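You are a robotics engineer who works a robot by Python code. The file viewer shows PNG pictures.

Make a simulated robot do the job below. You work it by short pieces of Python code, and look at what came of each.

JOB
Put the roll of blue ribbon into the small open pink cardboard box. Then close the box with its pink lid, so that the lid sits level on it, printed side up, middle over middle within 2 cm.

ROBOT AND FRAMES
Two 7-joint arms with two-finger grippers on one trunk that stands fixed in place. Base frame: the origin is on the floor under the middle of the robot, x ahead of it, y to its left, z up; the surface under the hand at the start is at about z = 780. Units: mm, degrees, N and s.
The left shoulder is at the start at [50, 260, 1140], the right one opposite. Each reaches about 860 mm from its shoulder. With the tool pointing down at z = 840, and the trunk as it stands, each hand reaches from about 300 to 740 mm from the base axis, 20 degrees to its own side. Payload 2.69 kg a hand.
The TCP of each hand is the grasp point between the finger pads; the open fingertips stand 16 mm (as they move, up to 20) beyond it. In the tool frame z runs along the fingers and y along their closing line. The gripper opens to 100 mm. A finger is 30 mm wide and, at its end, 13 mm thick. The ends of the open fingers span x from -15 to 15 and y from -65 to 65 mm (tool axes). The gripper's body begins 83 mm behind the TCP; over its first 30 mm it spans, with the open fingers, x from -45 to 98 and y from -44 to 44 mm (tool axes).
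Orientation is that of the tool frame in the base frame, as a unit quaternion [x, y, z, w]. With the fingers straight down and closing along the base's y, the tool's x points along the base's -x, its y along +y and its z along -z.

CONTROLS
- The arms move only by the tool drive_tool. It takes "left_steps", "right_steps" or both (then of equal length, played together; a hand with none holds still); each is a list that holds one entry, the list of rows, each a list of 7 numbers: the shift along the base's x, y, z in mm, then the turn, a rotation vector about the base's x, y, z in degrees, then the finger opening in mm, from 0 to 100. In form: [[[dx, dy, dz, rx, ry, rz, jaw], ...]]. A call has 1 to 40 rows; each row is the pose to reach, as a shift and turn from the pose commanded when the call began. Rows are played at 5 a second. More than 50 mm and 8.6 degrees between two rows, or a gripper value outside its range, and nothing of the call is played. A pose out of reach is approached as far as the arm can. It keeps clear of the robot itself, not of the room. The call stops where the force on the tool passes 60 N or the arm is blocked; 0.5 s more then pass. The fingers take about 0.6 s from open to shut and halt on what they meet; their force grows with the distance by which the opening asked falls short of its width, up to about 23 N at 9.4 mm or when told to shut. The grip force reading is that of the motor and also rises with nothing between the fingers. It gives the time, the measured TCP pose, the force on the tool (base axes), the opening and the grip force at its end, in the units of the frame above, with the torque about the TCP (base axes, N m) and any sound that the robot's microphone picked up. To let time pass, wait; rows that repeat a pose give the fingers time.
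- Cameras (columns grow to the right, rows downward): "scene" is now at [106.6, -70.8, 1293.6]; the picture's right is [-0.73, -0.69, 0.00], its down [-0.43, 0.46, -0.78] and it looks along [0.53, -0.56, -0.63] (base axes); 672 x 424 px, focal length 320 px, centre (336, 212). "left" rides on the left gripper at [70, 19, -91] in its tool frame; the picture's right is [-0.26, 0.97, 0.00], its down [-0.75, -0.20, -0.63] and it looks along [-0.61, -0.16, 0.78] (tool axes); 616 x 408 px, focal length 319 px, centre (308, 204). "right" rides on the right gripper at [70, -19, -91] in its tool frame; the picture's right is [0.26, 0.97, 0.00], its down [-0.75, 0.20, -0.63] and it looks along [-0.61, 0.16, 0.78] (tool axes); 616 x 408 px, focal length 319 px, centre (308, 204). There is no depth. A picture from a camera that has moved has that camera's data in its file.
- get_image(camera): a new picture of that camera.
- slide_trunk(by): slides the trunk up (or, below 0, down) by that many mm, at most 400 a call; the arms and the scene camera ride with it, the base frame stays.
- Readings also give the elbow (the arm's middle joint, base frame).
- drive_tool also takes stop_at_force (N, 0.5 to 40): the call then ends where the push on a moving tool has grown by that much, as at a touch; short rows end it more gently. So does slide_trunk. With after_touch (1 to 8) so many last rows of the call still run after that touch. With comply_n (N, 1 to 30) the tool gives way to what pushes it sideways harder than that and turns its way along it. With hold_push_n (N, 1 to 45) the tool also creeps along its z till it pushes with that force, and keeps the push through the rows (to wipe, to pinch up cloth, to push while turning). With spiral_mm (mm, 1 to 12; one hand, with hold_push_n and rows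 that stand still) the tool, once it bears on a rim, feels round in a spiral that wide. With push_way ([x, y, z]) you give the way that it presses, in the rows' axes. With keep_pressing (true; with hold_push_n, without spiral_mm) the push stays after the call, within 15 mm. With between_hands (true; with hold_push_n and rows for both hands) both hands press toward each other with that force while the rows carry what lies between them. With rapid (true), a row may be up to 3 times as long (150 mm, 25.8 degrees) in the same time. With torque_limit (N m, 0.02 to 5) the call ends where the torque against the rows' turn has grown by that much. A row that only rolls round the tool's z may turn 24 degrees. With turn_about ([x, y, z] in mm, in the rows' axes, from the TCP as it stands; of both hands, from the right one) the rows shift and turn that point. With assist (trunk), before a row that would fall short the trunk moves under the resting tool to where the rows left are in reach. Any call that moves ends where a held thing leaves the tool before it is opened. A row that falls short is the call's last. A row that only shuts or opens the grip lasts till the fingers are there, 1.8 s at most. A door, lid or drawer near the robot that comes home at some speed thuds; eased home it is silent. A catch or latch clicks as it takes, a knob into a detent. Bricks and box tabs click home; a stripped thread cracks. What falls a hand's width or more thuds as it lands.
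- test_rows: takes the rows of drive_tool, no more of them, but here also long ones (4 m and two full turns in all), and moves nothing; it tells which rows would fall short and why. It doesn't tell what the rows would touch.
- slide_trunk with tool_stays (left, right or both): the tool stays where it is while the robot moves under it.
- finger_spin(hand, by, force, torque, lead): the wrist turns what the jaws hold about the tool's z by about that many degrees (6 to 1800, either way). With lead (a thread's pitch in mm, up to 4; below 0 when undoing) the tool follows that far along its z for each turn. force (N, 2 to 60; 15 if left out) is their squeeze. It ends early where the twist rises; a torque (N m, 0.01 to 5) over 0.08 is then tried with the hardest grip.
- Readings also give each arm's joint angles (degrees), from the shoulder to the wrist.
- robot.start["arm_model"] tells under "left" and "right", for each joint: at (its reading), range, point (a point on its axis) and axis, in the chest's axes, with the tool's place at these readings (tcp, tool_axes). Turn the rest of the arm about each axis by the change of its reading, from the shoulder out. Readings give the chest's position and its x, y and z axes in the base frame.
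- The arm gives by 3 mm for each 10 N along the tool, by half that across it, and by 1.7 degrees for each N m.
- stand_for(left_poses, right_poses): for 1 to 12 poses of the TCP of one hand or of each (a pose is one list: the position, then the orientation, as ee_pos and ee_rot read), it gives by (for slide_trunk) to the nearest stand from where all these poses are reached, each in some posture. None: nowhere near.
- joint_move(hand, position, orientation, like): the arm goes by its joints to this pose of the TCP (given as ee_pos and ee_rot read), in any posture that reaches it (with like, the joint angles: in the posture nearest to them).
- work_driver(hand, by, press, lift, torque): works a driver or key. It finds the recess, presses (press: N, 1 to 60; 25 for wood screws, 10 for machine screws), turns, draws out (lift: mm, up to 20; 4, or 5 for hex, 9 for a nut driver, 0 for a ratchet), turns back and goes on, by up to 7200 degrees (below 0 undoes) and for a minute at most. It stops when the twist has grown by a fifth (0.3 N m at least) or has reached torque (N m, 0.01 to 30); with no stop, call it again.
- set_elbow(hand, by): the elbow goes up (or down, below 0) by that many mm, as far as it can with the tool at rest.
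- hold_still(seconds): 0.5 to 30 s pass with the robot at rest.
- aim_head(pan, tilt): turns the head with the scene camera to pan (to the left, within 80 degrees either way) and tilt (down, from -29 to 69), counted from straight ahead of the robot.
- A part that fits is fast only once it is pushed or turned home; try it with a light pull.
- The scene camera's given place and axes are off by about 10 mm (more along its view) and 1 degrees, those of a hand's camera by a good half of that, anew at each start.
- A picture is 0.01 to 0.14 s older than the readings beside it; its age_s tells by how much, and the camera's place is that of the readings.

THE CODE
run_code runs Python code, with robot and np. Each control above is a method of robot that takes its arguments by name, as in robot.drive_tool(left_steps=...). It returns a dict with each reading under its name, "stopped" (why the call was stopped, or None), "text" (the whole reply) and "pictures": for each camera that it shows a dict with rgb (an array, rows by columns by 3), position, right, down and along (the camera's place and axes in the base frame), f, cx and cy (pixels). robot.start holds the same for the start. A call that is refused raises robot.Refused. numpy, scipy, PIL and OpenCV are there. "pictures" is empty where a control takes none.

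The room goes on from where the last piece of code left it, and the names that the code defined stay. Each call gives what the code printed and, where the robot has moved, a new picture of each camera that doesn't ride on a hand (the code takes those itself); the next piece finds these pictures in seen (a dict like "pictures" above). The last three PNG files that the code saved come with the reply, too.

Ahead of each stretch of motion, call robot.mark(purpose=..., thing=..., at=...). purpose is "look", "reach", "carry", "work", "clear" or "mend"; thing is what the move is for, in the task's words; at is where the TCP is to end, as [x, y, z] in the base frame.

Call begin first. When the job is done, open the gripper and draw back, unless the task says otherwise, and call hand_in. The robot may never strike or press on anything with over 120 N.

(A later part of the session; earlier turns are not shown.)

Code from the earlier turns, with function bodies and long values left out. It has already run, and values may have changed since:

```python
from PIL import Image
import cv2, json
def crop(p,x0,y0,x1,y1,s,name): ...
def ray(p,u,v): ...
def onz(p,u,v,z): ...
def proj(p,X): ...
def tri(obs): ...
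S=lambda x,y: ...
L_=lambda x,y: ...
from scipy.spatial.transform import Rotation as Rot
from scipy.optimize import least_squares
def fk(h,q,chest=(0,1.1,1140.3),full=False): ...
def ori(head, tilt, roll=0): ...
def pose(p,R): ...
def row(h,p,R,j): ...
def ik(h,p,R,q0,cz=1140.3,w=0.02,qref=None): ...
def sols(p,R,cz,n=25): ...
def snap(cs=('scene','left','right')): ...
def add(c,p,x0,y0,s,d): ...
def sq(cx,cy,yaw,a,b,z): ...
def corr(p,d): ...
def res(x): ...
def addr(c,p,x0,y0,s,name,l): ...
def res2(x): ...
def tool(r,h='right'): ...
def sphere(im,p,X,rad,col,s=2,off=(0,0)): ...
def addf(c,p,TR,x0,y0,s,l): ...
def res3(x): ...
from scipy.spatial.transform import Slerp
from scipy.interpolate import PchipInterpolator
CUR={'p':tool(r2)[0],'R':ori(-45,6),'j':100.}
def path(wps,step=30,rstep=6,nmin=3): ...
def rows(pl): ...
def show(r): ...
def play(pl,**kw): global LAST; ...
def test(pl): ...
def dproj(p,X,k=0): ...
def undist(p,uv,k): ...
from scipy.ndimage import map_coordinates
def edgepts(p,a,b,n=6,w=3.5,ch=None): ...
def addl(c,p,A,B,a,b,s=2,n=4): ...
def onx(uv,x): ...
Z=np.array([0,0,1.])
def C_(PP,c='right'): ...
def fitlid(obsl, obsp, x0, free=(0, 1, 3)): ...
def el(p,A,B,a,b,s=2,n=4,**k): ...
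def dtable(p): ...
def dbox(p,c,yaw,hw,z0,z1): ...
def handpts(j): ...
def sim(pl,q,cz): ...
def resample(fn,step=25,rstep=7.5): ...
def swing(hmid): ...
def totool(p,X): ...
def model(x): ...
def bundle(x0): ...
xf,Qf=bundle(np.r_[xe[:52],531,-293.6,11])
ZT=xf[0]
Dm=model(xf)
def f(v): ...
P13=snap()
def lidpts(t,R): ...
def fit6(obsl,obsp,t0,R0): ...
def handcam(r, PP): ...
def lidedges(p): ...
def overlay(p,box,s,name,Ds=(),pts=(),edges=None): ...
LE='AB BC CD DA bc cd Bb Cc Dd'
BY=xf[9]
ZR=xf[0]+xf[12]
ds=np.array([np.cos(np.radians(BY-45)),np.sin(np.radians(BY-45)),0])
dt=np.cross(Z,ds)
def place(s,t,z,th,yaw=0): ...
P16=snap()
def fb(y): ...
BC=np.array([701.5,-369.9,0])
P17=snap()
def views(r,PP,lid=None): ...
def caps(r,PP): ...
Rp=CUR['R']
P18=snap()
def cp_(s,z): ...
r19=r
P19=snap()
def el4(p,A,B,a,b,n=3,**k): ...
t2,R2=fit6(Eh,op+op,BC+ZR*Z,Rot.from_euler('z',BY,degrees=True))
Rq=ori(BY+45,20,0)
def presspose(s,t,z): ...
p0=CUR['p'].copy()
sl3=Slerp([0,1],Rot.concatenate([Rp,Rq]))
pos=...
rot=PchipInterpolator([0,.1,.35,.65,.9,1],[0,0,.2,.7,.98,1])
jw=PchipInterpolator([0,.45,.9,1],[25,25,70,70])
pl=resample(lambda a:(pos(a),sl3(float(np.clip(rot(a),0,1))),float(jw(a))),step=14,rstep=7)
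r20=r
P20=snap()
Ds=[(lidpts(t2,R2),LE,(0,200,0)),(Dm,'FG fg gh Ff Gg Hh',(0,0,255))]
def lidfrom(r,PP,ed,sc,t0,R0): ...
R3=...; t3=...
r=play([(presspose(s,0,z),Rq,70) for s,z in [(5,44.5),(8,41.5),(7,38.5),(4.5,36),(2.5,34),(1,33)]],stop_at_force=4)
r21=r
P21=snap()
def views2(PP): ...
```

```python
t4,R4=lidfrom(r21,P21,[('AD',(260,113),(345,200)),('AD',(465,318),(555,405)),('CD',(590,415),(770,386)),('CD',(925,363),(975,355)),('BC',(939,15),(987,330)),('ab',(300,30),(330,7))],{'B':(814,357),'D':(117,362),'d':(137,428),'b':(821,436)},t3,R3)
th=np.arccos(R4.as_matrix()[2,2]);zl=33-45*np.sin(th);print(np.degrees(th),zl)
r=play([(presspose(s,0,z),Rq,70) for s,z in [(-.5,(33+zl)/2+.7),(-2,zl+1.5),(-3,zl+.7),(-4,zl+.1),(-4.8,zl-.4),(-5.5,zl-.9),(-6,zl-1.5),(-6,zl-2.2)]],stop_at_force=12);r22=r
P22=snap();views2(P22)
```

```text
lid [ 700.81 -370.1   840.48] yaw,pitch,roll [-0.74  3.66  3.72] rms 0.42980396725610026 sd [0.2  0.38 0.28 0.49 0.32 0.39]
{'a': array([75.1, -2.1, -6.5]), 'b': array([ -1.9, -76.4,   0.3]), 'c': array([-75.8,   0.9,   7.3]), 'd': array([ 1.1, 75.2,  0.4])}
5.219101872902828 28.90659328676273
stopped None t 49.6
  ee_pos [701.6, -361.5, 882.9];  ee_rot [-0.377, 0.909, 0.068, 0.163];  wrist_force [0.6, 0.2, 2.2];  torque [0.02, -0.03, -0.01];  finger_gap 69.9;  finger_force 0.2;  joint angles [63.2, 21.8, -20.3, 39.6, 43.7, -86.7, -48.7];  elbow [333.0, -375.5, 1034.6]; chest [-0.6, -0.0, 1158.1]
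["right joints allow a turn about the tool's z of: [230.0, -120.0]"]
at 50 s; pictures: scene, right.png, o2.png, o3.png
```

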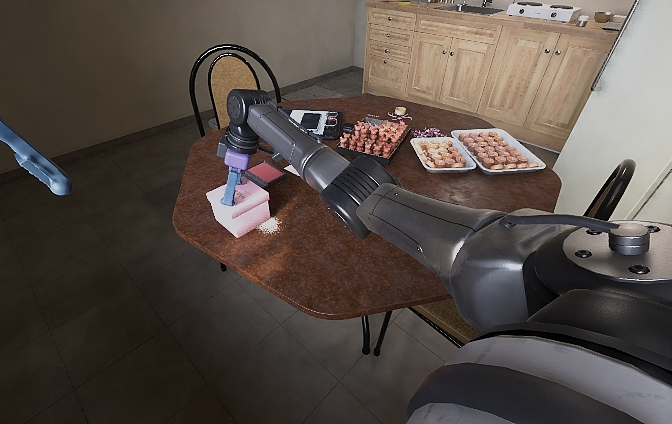

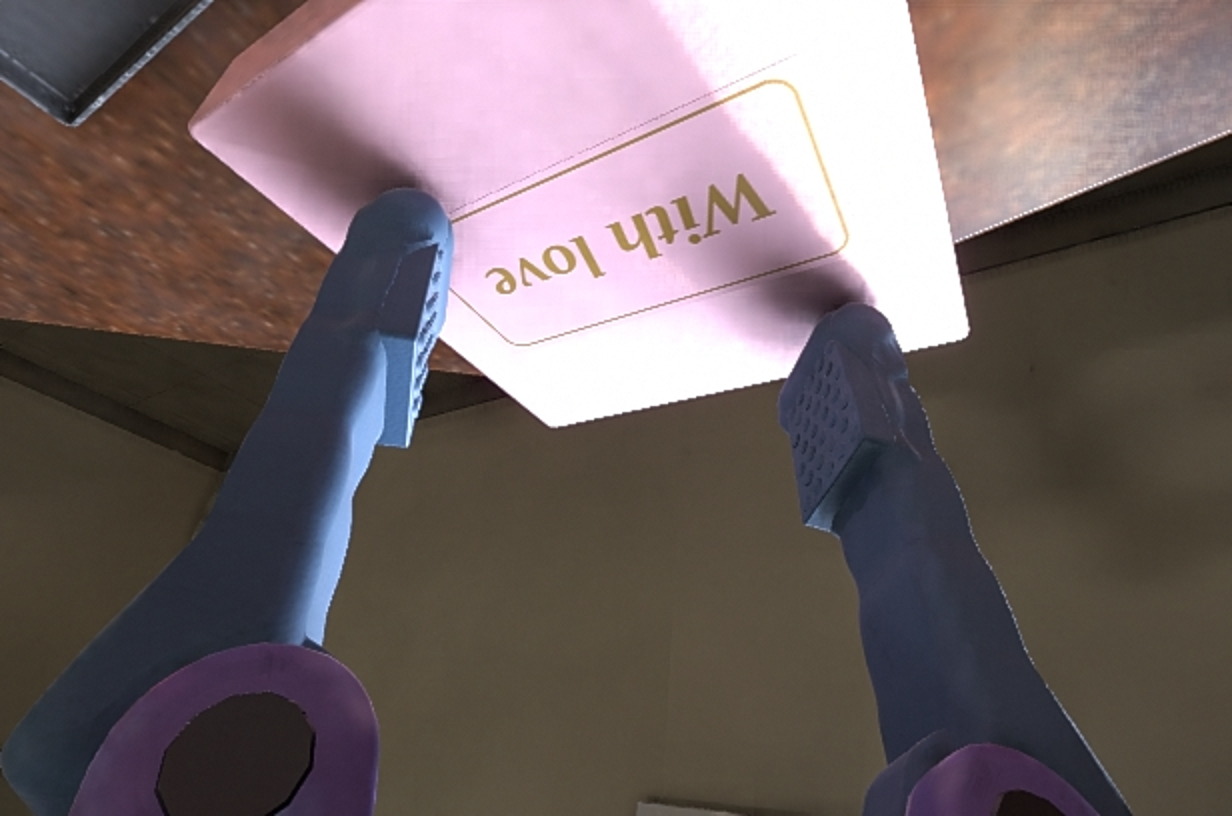

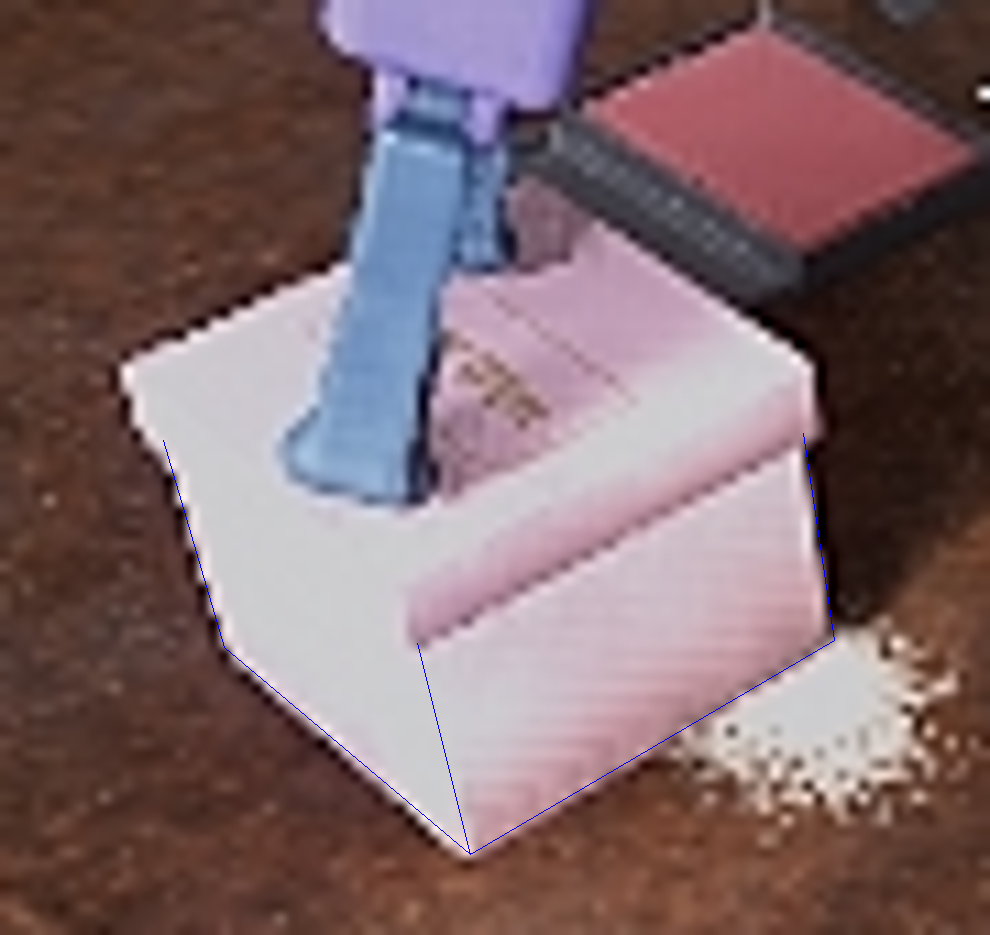

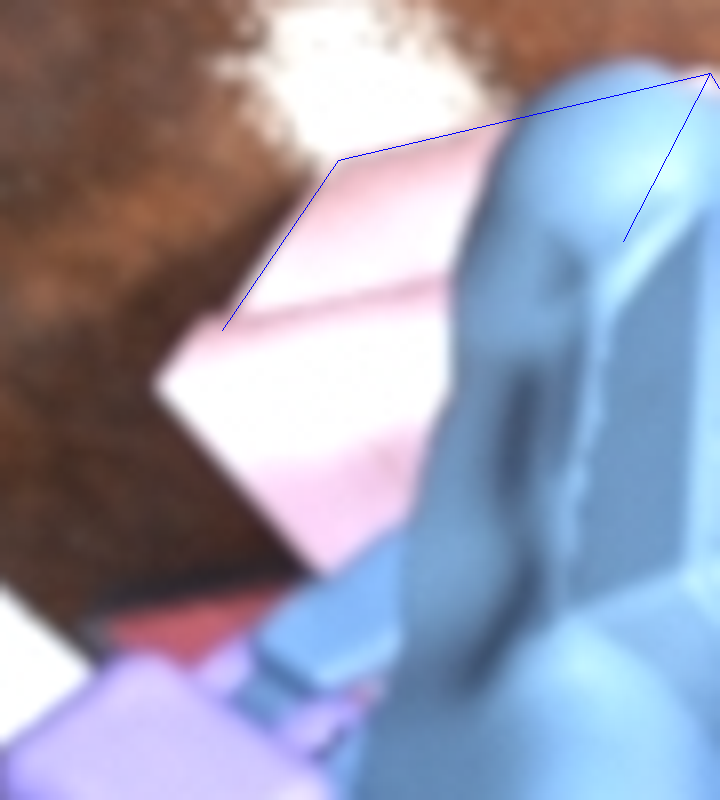

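```python
t5,R5=lidfrom(r22,P22,[('AD',(205,148),(325,245)),('AD',(455,352),(535,416)),('CD',(570,426),(770,382)),('CD',(915,351),(955,342)),('BC',(910,15),(966,315)),('ab',(245,50),(295,9))],{'B':(814,362),'D':(117,365),'d':(137,432),'b':(821,438)},t4,R4)
z0=zl-2.2
r=play([(presspose(-6,0,z0-d),Rq,70) for d in [.8,1.6,2.4,3.2,4,5,6,7,8.5,10,11.5,13,14.5,16,17,18,19,20,21]],stop_at_force=14);r23=r
P23=snap();views2(P23)
```

```text
lid [ 701.41 -368.76  840.89] yaw,pitch,roll [-0.44 -0.03  0.35] rms 0.16480648754157423 sd [0.2  0.34 0.27 0.44 0.31 0.39]
{'a': array([74.9, -0.2,  0.5]), 'b': array([ -1.8, -75. ,   0.4]), 'c': array([-76.7,   1.7,   1.1]), 'd': array([ 0.1, 76.5,  1.1])}
stopped stopped in row 12 (right hand): the force on the tool changed by as much as was asked; the commanded pose now lies on the row's line, as far along as the tool got t 52.5
  ee_pos [701.7, -361.3, 882.9];  ee_rot [-0.377, 0.909, 0.068, 0.163];  wrist_force [-1.1, 1.1, 5.0];  torque [0.06, 0.06, -0.06];  finger_gap 69.9;  finger_force 0.9;  joint angles [63.6, 21.6, -20.3, 38.8, 43.6, -86.4, -49.1];  elbow [333.9, -377.8, 1039.1]; chest [-1.7, 1.6, 1158.6]
["right joints allow a turn about the tool's z of: [230.0, -120.0]", "stopped in row 12 (right hand): the force on the tool changed by as much as was asked; the commanded pose now lies on the row's line, as far along as the tool got"]
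at 53 s; pictures: scene, right.png, o2.png, o3.png
```

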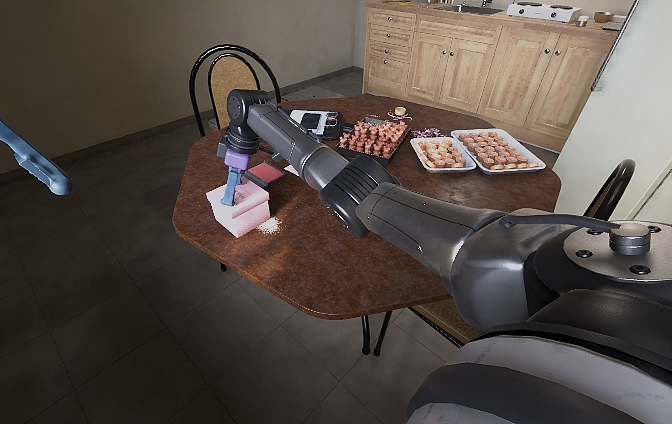

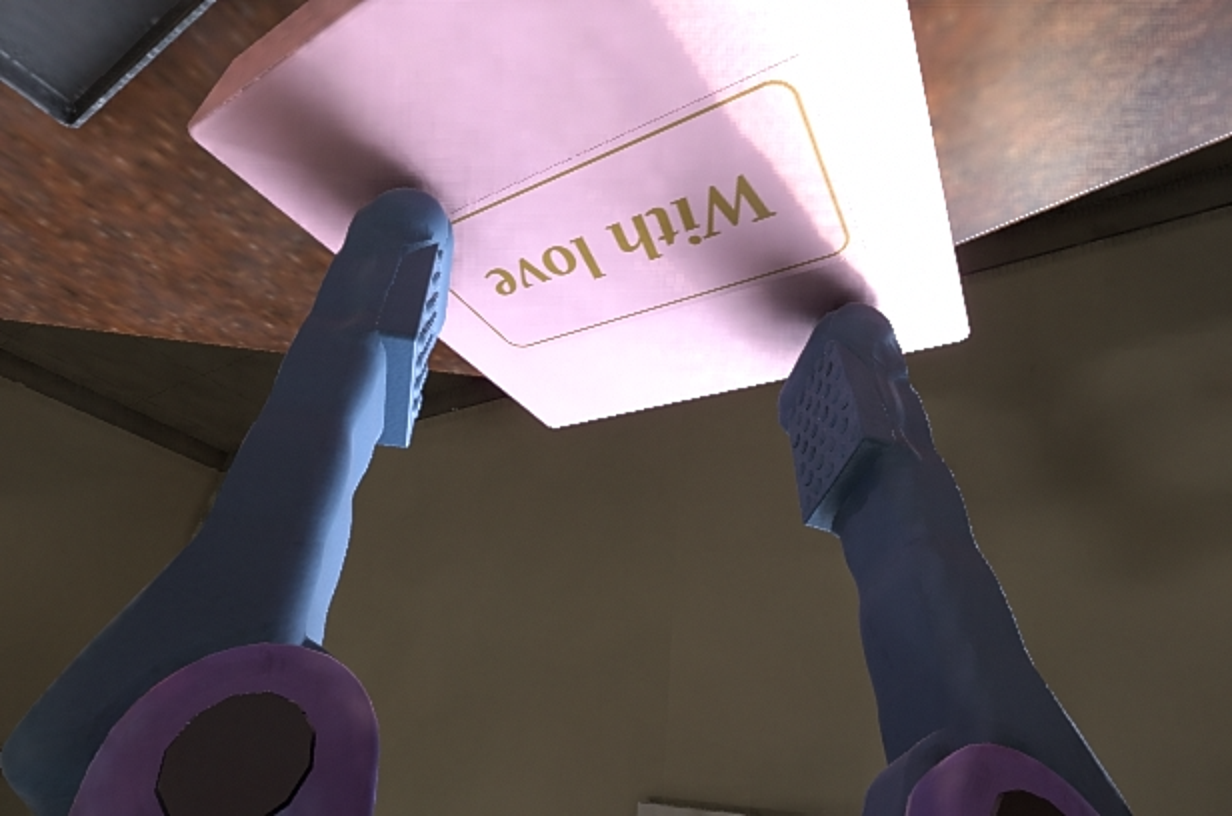

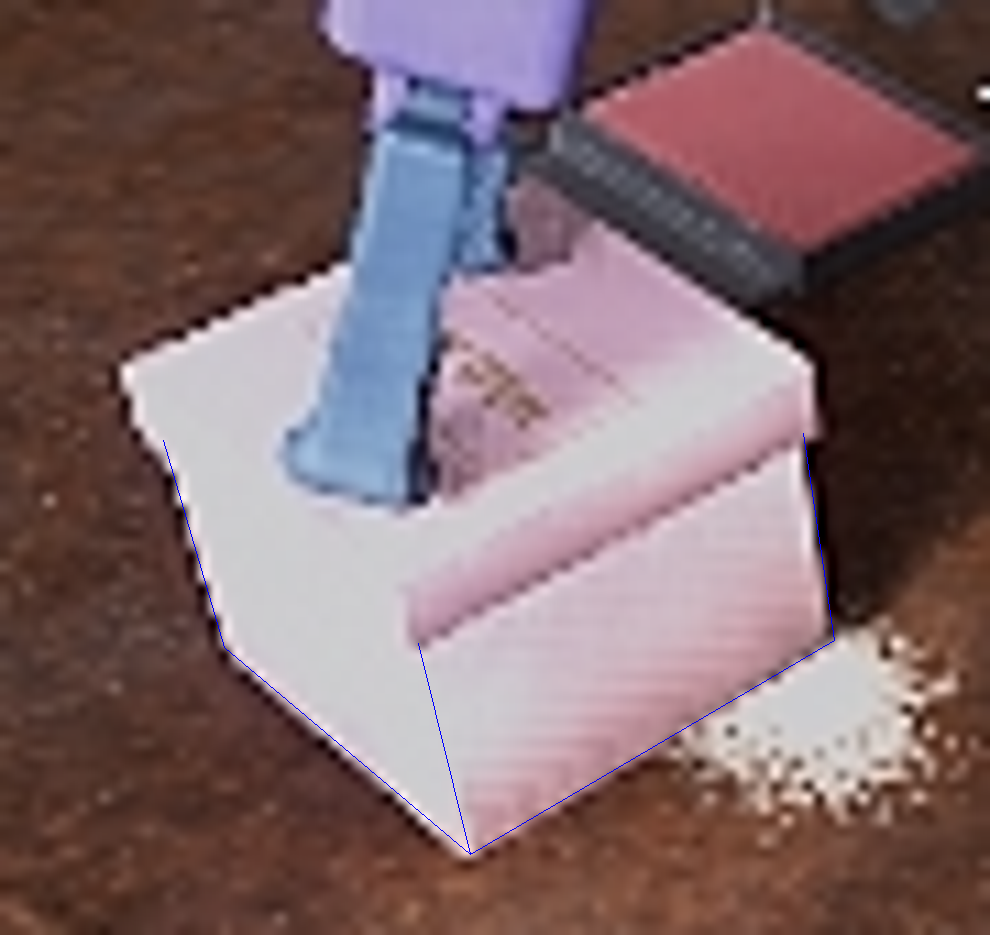

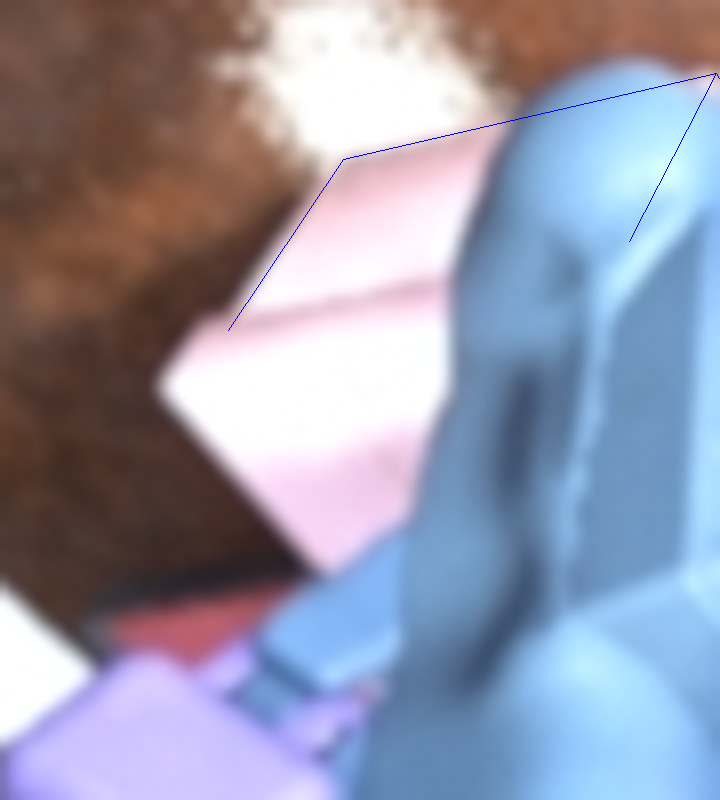

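```python
def gray(p): return cv2.cvtColor(p['rgb'],cv2.COLOR_RGB2GRAY).astype(np.float32)
def shift(a,b,box,sig=.8):
    A=cv2.GaussianBlur(gray(a),(0,0),sig);B=cv2.GaussianBlur(gray(b),(0,0),sig)
    yy,xx=np.mgrid[box[1]:box[3],box[0]:box[2]];t=A[yy,xx]
    f=lambda v:(map_coordinates(B,[yy+v[1],xx+v[0]],order=1)*v[2]+v[3]-t).ravel()
    return least_squares(f,[.05,.05,1,0],loss='soft_l1',f_scale=8,diff_step=1e-2,x_scale=[1,1,.1,10]).x[:2]
Ps={'13':P13,'16':P16,'17':P17,'18':P18,'19':P19,'20':P20,'21':P21,'22':P22,'23':P23}
def silh(p,a,b,w=3):
    # sub-pixel offset of a bright/dark edge from the line a-b: at its two ends
    g=gray(p);a=np.array(a);b=np.array(b);L=np.linalg.norm(b-a);t=(b-a)/L;n=np.array([-t[1],t[0]]);ss=np.arange(-w,w+.01,.1);o=[];us=np.linspace(0,1,int(L*3))
    for u_ in us:
        q=a+(b-a)*u_+ss[:,None]*n;pr=map_coordinates(g,[q[:,1]-.5,q[:,0]-.5],order=1);lo,hi=pr[:8].mean(),pr[-8:].mean()
        o.append(w-np.clip((pr-lo)/(hi-lo),0,1).mean()*2*w)
    return np.polyval(np.polyfit(us,o,1),[0,1])
def seg(p,D,a,b,u0=.12,u1=.88): return proj(p,D[a]+(D[b]-D[a])*u0),proj(p,D[a]+(D[b]-D[a])*u1)
ps=C_(P23,'scene');Dc=lidpts(np.r_[xf[7:9],ZR+.8],Rot.from_euler('z',BY,degrees=True))
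for k,PP in Ps.items():
    sh=shift(P23['scene'],PP['scene'],(175,235,330,325)) if int(k)>=20 else shift(P23['scene'],PP['scene'],(400,110,550,180))
    out=[(n,silh(PP['scene'],*[q+sh for q in seg(ps,Dm,n[0],n[1],*uu)])) for n,uu in [('Ff',(.25,.8)),('Hh',(.25,.88)),('gh',(.12,.88)),('fg',(.4,.88))]]
    print(k,sh,*[f'{n}{v}' for n,v in out])
    if int(k)>=19: print('      lid',*[f'{n}{silh(PP["scene"],*[q+sh for q in seg(ps,Dc,n[0],n[1],*uu)])}' for n,uu in [('Bb',(.2,.8)),('Dd',(.2,.8)),('AB',(.3,.9)),('AD',(.55,.92))]])
for k in ['20','21','22']:
    print('hand cam',k,shift(P23['right'],Ps[k]['right'],(500,20,590,60)) if k=='22' else '')
```

```text
13 [ 0.14 -0.12] Ff[0.3  0.43] Hh[0.31 0.15] gh[-0.51 -0.44] fg[-0.59  0.2 ]
16 [0.08 0.02] Ff[0.29 0.24] Hh[-0.15  0.45] gh[-0.29  0.31] fg[-0.07 -0.13]
17 [ 0.17 -0.19] Ff[0.41 0.37] Hh[ 0.57 -0.47] gh[-0.17  1.35] fg[-0.09 -0.54]
18 [ 0.1 -0.1] Ff[0.37 0.35] Hh[ 0.33 -0.92] gh[-0.02  0.42] fg[0.59 0.51]
19 [ 0.18 -0.16] Ff[0.43 0.5 ] Hh[0.11 1.12] gh[-0.02 -0.71] fg[0.9  0.79]
      lid Bb[0.6  0.88] Dd[-0.38  0.16] AB[0.24 0.04] AD[0.17 0.54]
20 [-0.02  0.02] Ff[0.16 0.22] Hh[ 0.14 -0.04] gh[-0.57 -0.29] fg[-0.78  0.12]
      lid Bb[0.37 0.39] Dd[-0.71 -0.43] AB[ 2.4  -0.42] AD[-1.68  0.53]
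21 [-0.01  0.02] Ff[0.15 0.23] Hh[ 0.14 -0.03] gh[-0.56 -0.28] fg[-0.69  0.09]
      lid Bb[0.42 0.46] Dd[-0.67 -0.19] AB[ 0.67 -0.38] AD[-0.44  0.59]
22 [-0.02  0.03] Ff[0.16 0.21] Hh[ 0.12 -0.04] gh[-0.58 -0.29] fg[-0.67 -0.  ]
      lid Bb[0.47 0.58] Dd[-0.19 -0.15] AB[-0.01  0.07] AD[0.24 0.19]
23 [-0. -0.] Ff[0.21 0.26] Hh[ 0.15 -0.02] gh[-0.52 -0.3 ] fg[-0.67  0.09]
      lid Bb[0.51 0.67] Dd[-0.18 -0.13] AB[0.05 0.1 ] AD[0.09 0.2 ]
hand cam 20 
hand cam 21 
hand cam 22 [-0.73 -0.38]
at 53 s; pictures: none, as the robot has not moved
```

```python
def reg(pref,q,poly):
    m=np.zeros((408,616),np.uint8)
    for pp in poly: cv2.fillPoly(m,[(np.array(pp)/2).astype(np.int32)],1)
    vv,uu=np.nonzero(m);vv=vv[::2];uu=uu[::2]
    d=pref['along']+np.outer((uu+.5-308)/318.7,pref['right'])+np.outer((vv+.5-204)/318.7,pref['down']);Xw=pref['position']+d*((ZT-pref['position'][2])/d[:,2])[:,None]
    v=np.zeros(6)
    for sg in (3,1.2):
        hp=lambda p:(lambda g:cv2.GaussianBlur(g,(0,0),sg)-cv2.GaussianBlur(g,(0,0),sg*2.2))(np.log(gray(p)+10))
        A=hp(pref)[vv,uu];B=hp(q)
        def f(v):
            c=corr(q,v);dd=Xw-c['position'];w=dd@c['along']
            return np.r_[(map_coordinates(B,[204+318.7*(dd@c['down'])/w-.5,308+318.7*(dd@c['right'])/w-.5],order=1)-A)*5,v[3:]/.05]
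        v=least_squares(f,v+1e-3,diff_step=None,loss='soft_l1',f_scale=.15).x
    return corr(q,v),v
pref=handcam(r21,P21)[2]
poly=[[(40,150),(200,130),(280,230),(255,315),(40,295)],[(1000,40),(1190,40),(1190,115),(1020,185)]]
EDG={'20':[('AD',(300,60),(390,172)),('AD',(465,262),(550,368)),('CD',(580,380),(780,360)),('CD',(910,347),(945,344)),('BC',(918,15),(955,235))],
'21':[('AD',(260,113),(345,200)),('AD',(465,318),(555,405)),('CD',(590,415),(770,386)),('CD',(925,363),(975,355)),('BC',(939,15),(987,330))],
'22':[('AD',(205,148),(325,245)),('AD',(455,352),(535,416)),('CD',(570,426),(770,382)),('CD',(915,351),(955,342)),('BC',(910,15),(966,315))]}
EDG['23']=EDG['22']
for k,rr,PP in [('20',r20,P20),('21',r21,P21),('22',r22,P22),('23',r23,P23)]:
    q,v=reg(pref,handcam(rr,PP)[2],poly);E=[]
    for n,a,b in EDG[k]: E+=el(q,n[0],n[1],a,b,n=4)
    def f(y):
        RR=Rot.from_rotvec(np.radians(dt*y[3]+ds*y[4]))*Rot.from_euler('z',BY+y[5],degrees=True);D=lidpts(BC+y[0]*ds+y[1]*dt+(ZR+y[2])*Z,RR);r=[(y[2]-.8)/.1,y[4]/.2]
        for p,a,b,uv in E:
            o,d=ray(p,*uv);n=np.cross(D[a]-o,D[b]-o);r.append(p['f']*(n@d)/np.linalg.norm(n)/.3)
        return r
    s=least_squares(f,np.zeros(6));print(k,v,'s,t,z,pitch,roll,yaw',s.x,np.sqrt(np.mean(s.fun**2)))
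```

```text
20 [-0.95 -1.56 -1.09  0.    0.   -0.03] s,t,z,pitch,roll,yaw [-1.19 -1.78  1.03 11.53  0.32 -2.05] 1.3370069709281094
21 [ 0.    0.   -0.01 -0.    0.   -0.  ] s,t,z,pitch,roll,yaw [ 0.07 -1.26  0.68  5.64  0.11 -0.82] 0.507251516787166
22 [-0.   -0.63 -1.12  0.09 -0.07  0.09] s,t,z,pitch,roll,yaw [-0.43 -0.69  0.74  0.25  0.09 -0.81] 0.31584475662241157
23 [-0.   -0.29 -0.23  0.24 -0.16  0.06] s,t,z,pitch,roll,yaw [-0.21 -0.68  0.69  0.27 -0.06 -0.84] 0.4576134797592603
at 53 s; pictures: none, as the robot has not moved
```

```python
def rel(s,t,z,yaw=0,pitch=0,base=None):
    p0,R0=base;Rz=Rot.from_rotvec(np.radians(Z*yaw+dt*pitch));c=BC+(ZR+1)*Z
    return (c+Rz.apply(p0-c)+s*ds+t*dt+z*Z,Rz*R0,70)
B0=(CUR['p'].copy(),CUR['R'])
def meas(rr,PP):
    q,v=reg(pref,handcam(rr,PP)[2],poly);E=[]
    for n,a,b in EDG['22']: E+=el(q,n[0],n[1],a,b,n=4,w=5)
    def f(y):
        RR=Rot.from_rotvec(np.radians(dt*y[3]+ds*y[4]))*Rot.from_euler('z',BY+y[5],degrees=True);D=lidpts(BC+y[0]*ds+y[1]*dt+(ZR+y[2])*Z,RR);r=[(y[2]-.8)/.1,y[4]/.5]
        for p,a,b,uv in E:
            o,d=ray(p,*uv);n=np.cross(D[a]-o,D[b]-o);r.append(p['f']*(n@d)/np.linalg.norm(n)/.3)
        return r
    s=least_squares(f,np.zeros(6));print(v,'s,t,z,pitch,roll,yaw',s.x,np.sqrt(np.mean(s.fun**2)))
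    sh=shift(P23['scene'],PP['scene'],(175,235,330,325))
    print('box',*[f'{n}{silh(PP["scene"],*[q+sh for q in seg(ps,Dm,n[0],n[1],*uu)])}' for n,uu in [('Ff',(.25,.8)),('Hh',(.25,.88)),('gh',(.12,.88)),('fg',(.4,.88))]])
    print('lid',*[f'{n}{silh(PP["scene"],*[q+sh for q in seg(ps,Dc,n[0],n[1],*uu)])}' for n,uu in [('Bb',(.2,.8)),('Dd',(.2,.8)),('AB',(.3,.9)),('AD',(.55,.92))]])
r=play([rel(s,0,0,y,base=B0) for s,y in [(-.3,.3),(-.7,.6),(-1.1,.9),(-1.5,1.1)]]);r24=r
P24=snap();views2(P24);meas(r24,P24)
```

```text
stopped None t 53.6
  ee_pos [700.2, -360.9, 882.9];  ee_rot [-0.385, 0.906, 0.071, 0.161];  wrist_force [1.4, -1.5, 3.7];  torque [-0.05, -0.04, -0.02];  finger_gap 69.9;  finger_force 0.7;  joint angles [63.7, 21.6, -20.3, 38.6, 43.9, -86.9, -50.2];  elbow [333.6, -374.9, 1038.0]; chest [-1.3, 1.3, 1158.7]
["right joints allow a turn about the tool's z of: [240.0, -120.0]"]
[-0.16 -0.33 -0.3   0.22 -0.21 -0.03] s,t,z,pitch,roll,yaw [-1.21 -0.96  0.7   0.26 -0.05 -0.32] 0.40313635756949573
box Ff[0.15 0.24] Hh[0.27 0.09] gh[-0.55 -0.44] fg[-0.69 -0.04]
lid Bb[0.49 0.56] Dd[-0.02 -0.14] AB[0.13 0.04] AD[0.02 0.08]
at 54 s; pictures: scene, right.png, o2.png, o3.png
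```

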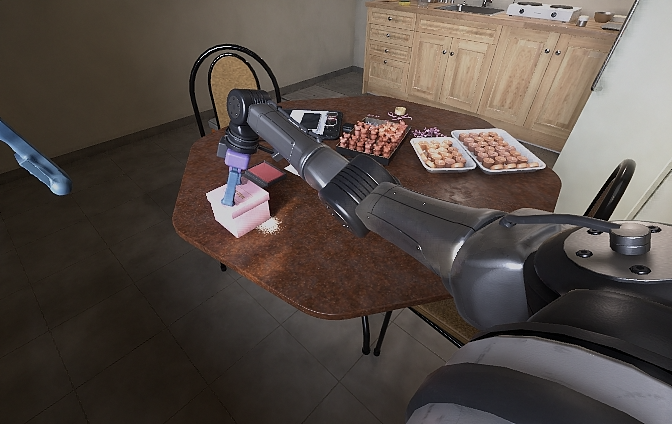

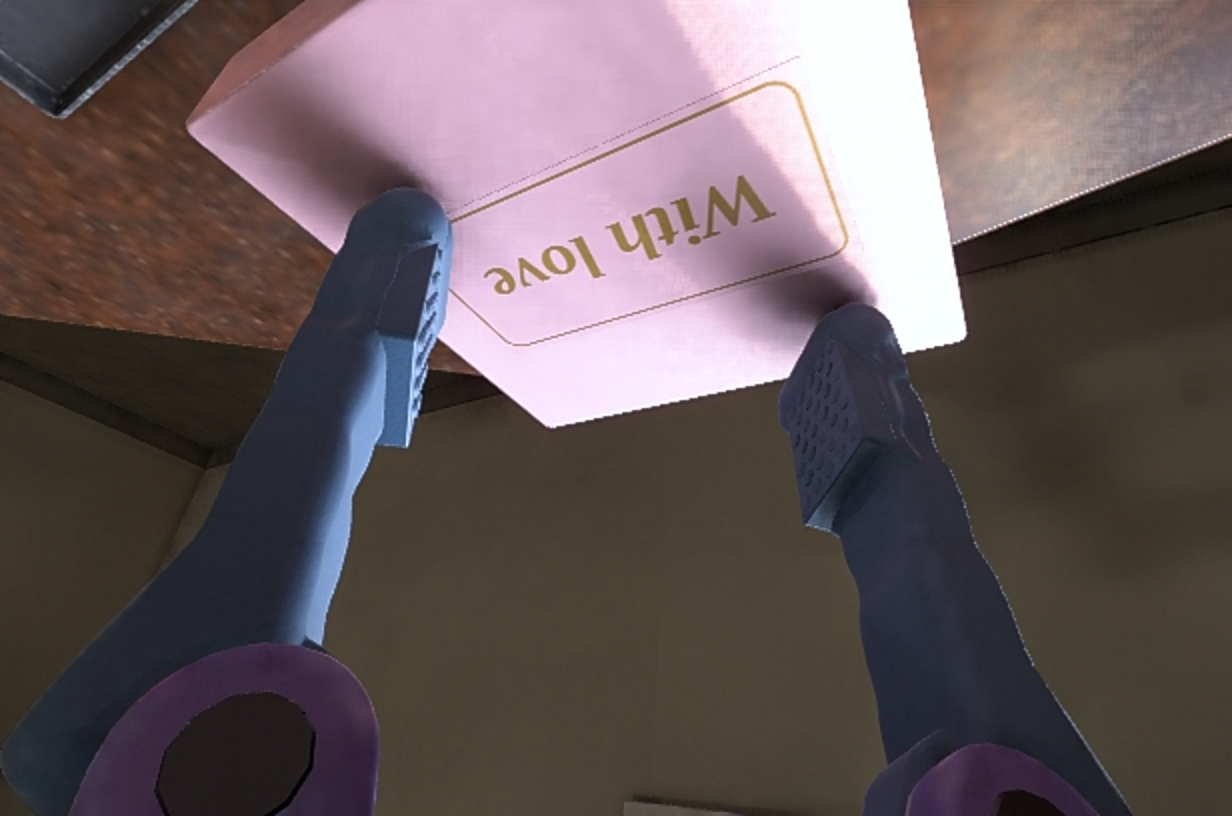

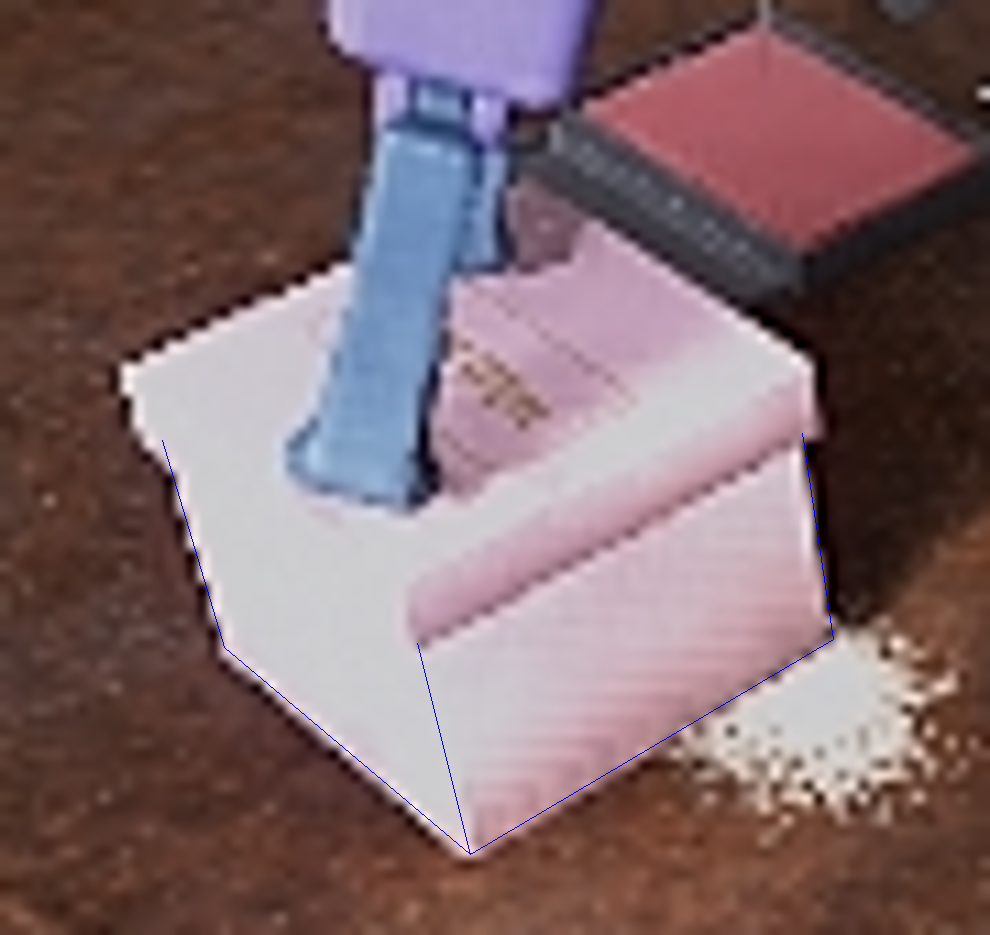

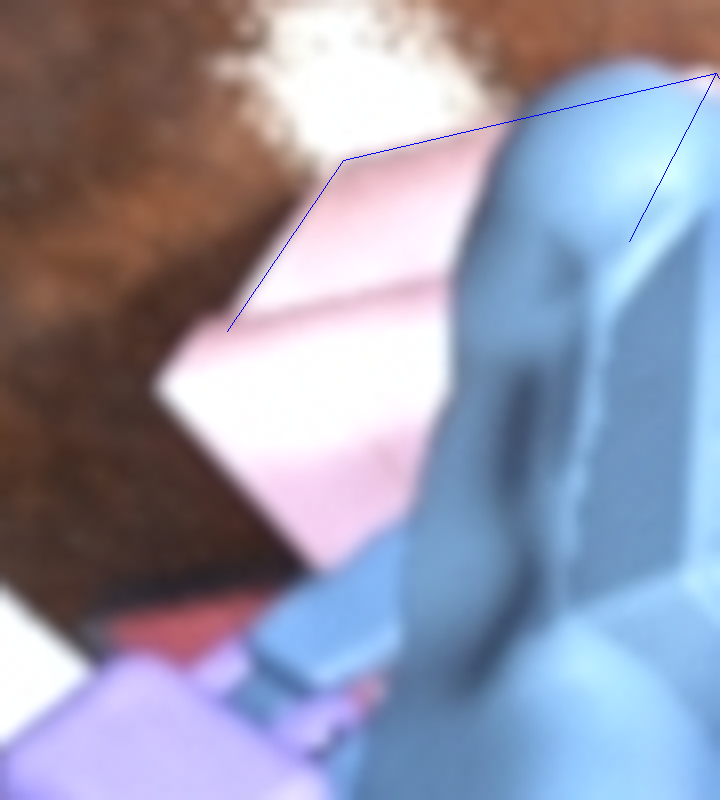

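```python
B1=(CUR['p'].copy(),CUR['R'])
robot.mark(purpose='clear',thing='pink lid',at=list(CUR['p']+14*Z))
r=play([rel(s,0,z,base=B1) for s,z in [(.5,2),(.7,5),(.7,10),(.7,14)]]);r25=r
P25=snap();views2(P25)
```

```text
stopped None t 54.8
  ee_pos [700.8, -360.1, 893.7];  ee_rot [-0.386, 0.906, 0.071, 0.16];  wrist_force [-0.3, -0.4, 0.5];  torque [0.02, -0.01, 0.0];  finger_gap 69.9;  finger_force 0.1;  joint angles [64.5, 21.7, -20.3, 39.4, 43.9, -88.4, -49.6];  elbow [334.4, -375.9, 1039.8]; chest [-0.4, 1.0, 1158.6]
["right joints allow a turn about the tool's z of: [240.0, -120.0]"]
at 55 s; pictures: scene, right.png, o2.png, o3.png
```

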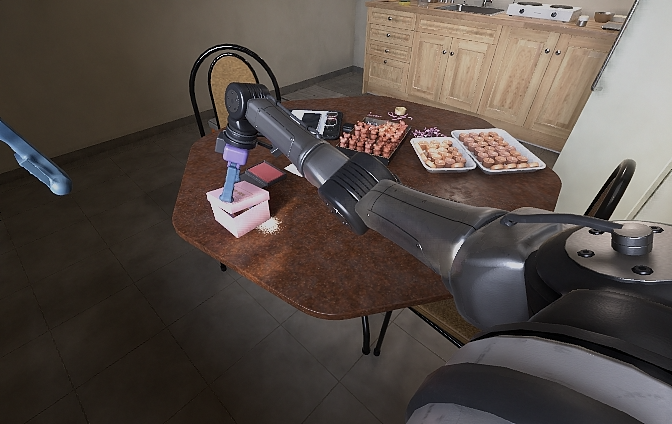

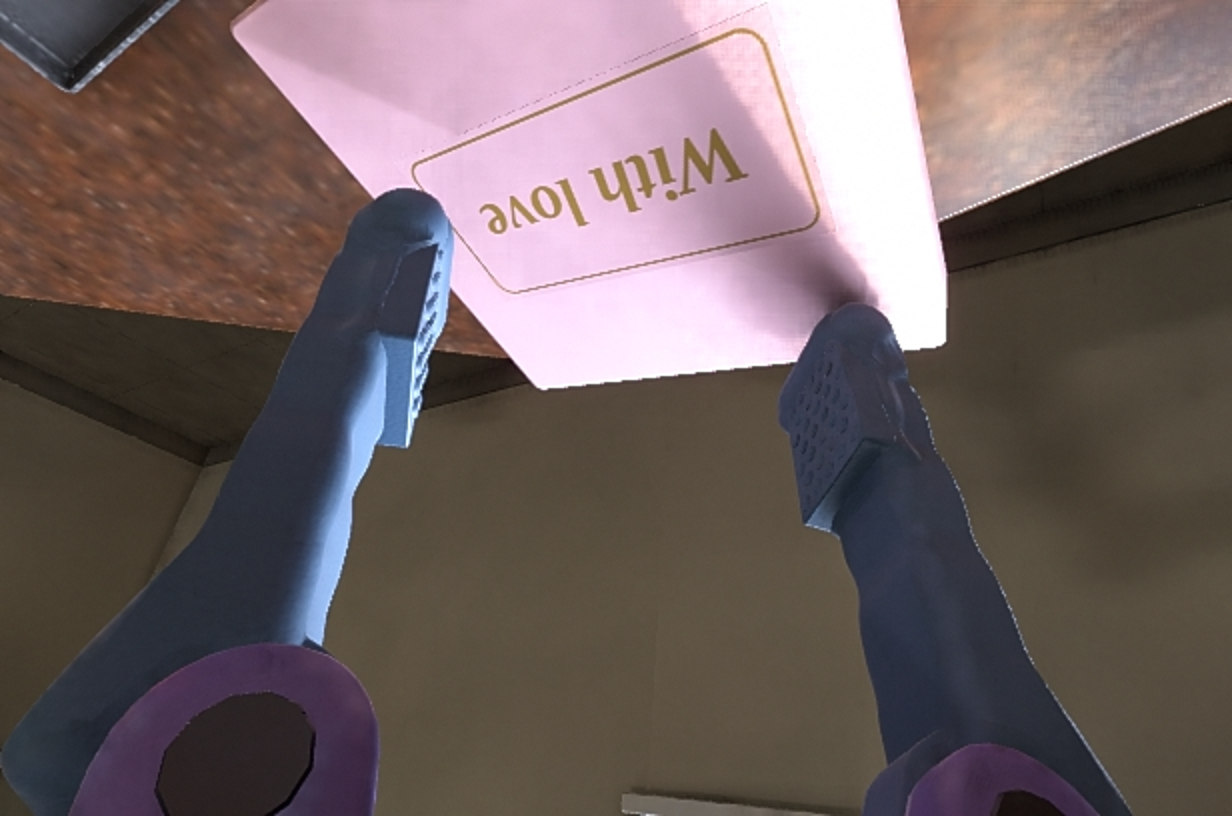

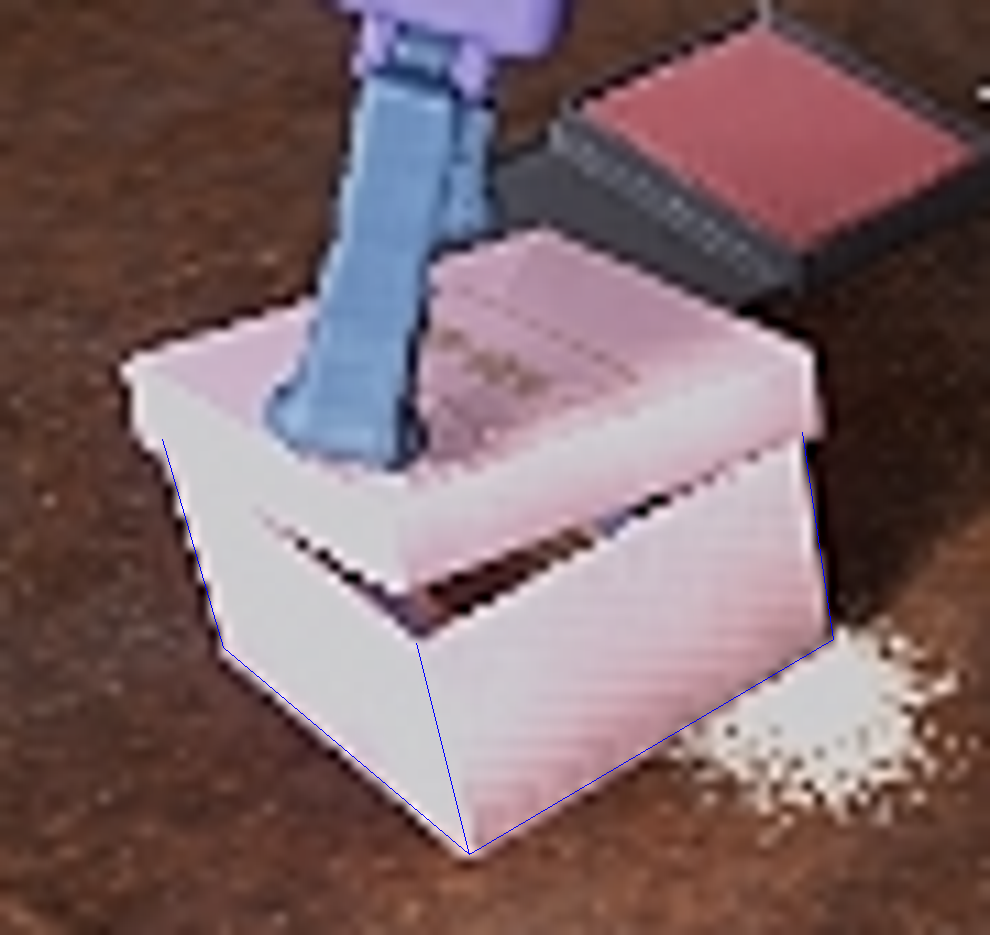

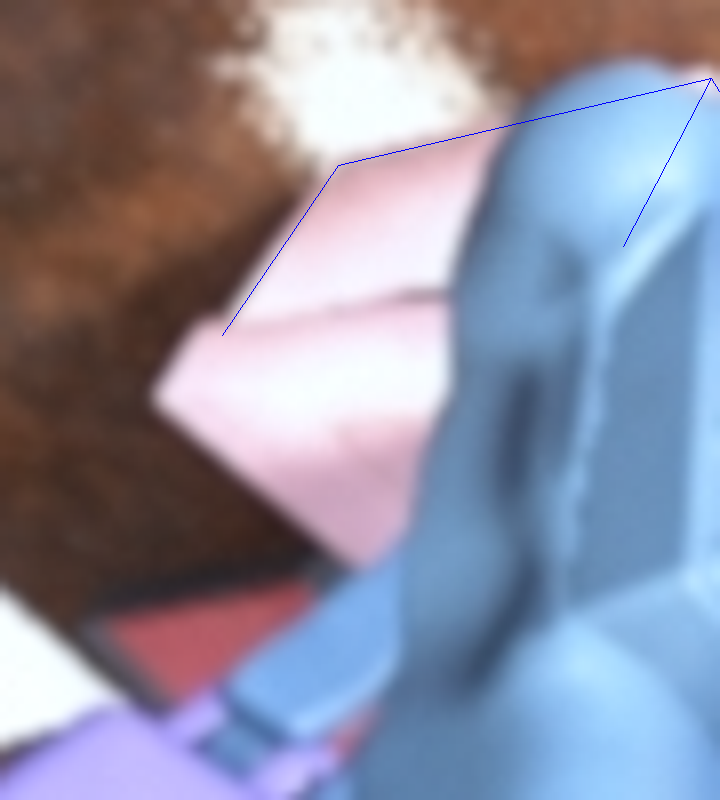

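```python
Rn=Rot.from_rotvec(dt*np.radians(10.5))*Rq
def nearpose(s,t,z): return BC+s*ds+t*dt+(ZR+z)*Z-Rn.apply([9.5,57.3,7.6])
def szt(X): return np.array([(X-BC)@ds,(X-BC)@dt,X[2]-ZR])
pn=nearpose(-23,-7,29.5);print('far',szt(pn+Rn.apply([9.5,-57.3,7.6])),szt(pn+Rn.apply([2,-57.3,7.6])),'pad',szt(pn+Rn.apply([0,-44,-20])))
sl4=Slerp([0,1],Rot.concatenate([CUR['R'],Rn]))
pl=path([(CUR['p']+12*Z+10*ds,sl4(.15),90),(nearpose(-23,-7,50),Rn,100),(nearpose(-23,-7,38),Rn,100)],step=9,rstep=3)+[(nearpose(-23,-7,z),Rn,100) for z in (35,32.5,30.7,29.5)]
test(pl+[(nearpose(-35,-7,29.5),Rn,100)])
for p_,R_,j in pl: print(szt(p_+R_.apply([9.5,j/2+7.3,9])),szt(p_+R_.apply([9.5,-j/2-7.3,9])))
sim(pl[-1:],np.array(r25['right_joint angles']),1158)
```

```text
far [89.68 -7.    8.62] [90.15  0.05 11.14] pad [81.92 -7.51 39.74]
right hand would fall short: row 5, 6, 7, 8, 9, 10, 11, 12, 13, 14, 15 (row 5: the arm is stretched; short by 11.0 mm and 2.0 degrees; no clear posture reaches the last pose from here; it does with the tool turned by [-21.0, -19.0, -10.0] degrees about the base axes; with assist the robot looks for a place from which the rows are in reach)
[-49.29  -0.16  49.45] [39.96  1.17 48.81]
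[-49.48  -0.14  55.95] [48.04  1.23 54.15]
[-47.8   -0.52  58.95] [57.39  0.78 54.88]
[-41.09  -1.81  58.79] [66.04 -0.78 51.09]
[-33.32  -3.68  56.82] [75.63 -2.94 45.35]
[-26.64  -5.45  53.69] [83.98 -5.02 38.32]
[-23.24  -6.47  50.04] [88.92 -6.35 30.66]
[-23.24  -6.52  44.22] [89.44 -6.52 23.34]
[-23.24  -6.52  38.98] [89.44 -6.52 18.09]
[-23.24  -6.52  36.71] [89.44 -6.52 15.82]
[-23.24  -6.52  33.71] [89.44 -6.52 12.82]
[-23.24  -6.52  31.21] [89.44 -6.52 10.32]
[-23.24  -6.52  29.41] [89.44 -6.52  8.52]
[-23.24  -6.52  28.21] [89.44 -6.52  7.32]
[ 726. -395.  869.] [ 77.  19. -16.   7.  42. -78. -62.] 26.5 hand-table 54 lid 100 arm axis 281
at 55 s; pictures: scene
```

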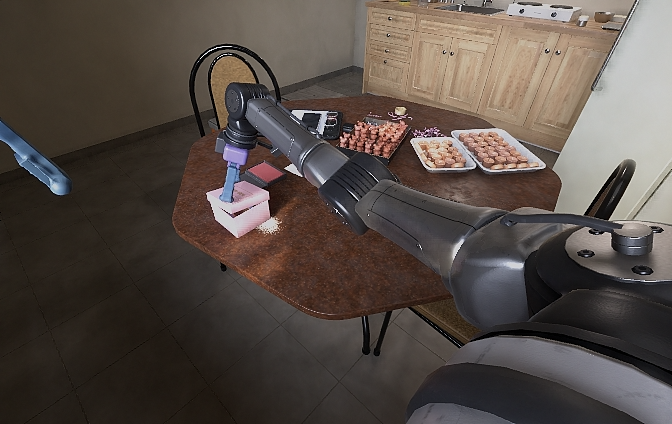

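```python
Rs=Rot.from_rotvec(dt*np.radians(2.5))*CUR['R']
Tm=handcam(r25,P25)[0];mid=Tm+CUR['R'].apply([9.5,0,11]);print(szt(mid),szt(handcam(r24,P24)[0]+CUR['R'].apply([9.5,0,11])),szt(handcam(r22,P22)[0]+Rq.apply([9.5,0,11])))
off=CUR['p']-Tm
zc=np.mean([szt(handcam(a,b)[0]+Rq.apply([9.5,0,11]))[2] for a,b in [(r22,P22),(r23,P23),(r24,P24)]])+.2;print(zc,off)
def stroke(s,z): return (BC+s*ds+(ZR+zc+z-s*np.tan(np.radians(2.5)))*Z-Rs.apply([9.5,0,11])+off,Rs,70)
pl=path([stroke(7,2)],step=7,rstep=2)+[stroke(s,z) for s,z in zip(np.linspace(5.5,-11,11),np.linspace(.9,-1.5,11))]
test(pl)
robot.mark(purpose='mend',thing='pink lid',at=list(pl[-1][0]))
r=play(pl);r26=r
P26=snap();views2(P26)
```

```text
[-7.89  0.78 40.51] [-7.33 -0.1  29.55] [-6.01  0.78 29.51]
29.720489653023407 [ 1.   -0.6   2.65]
every row is in reach
stopped None t 58.3
  ee_pos [697.3, -358.9, 884.1];  ee_rot [-0.383, 0.906, 0.089, 0.155];  wrist_force [0.0, -1.4, 1.9];  torque [-0.04, -0.04, 0.01];  finger_gap 69.9;  finger_force 0.2;  joint angles [65.0, 21.1, -19.7, 35.8, 44.5, -87.9, -51.1];  elbow [338.7, -372.4, 1045.8]; chest [-0.6, 1.0, 1158.6]
["right joints allow a turn about the tool's z of: [230.0, -120.0]"]
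at 58 s; pictures: scene, right.png, o2.png, o3.png
```

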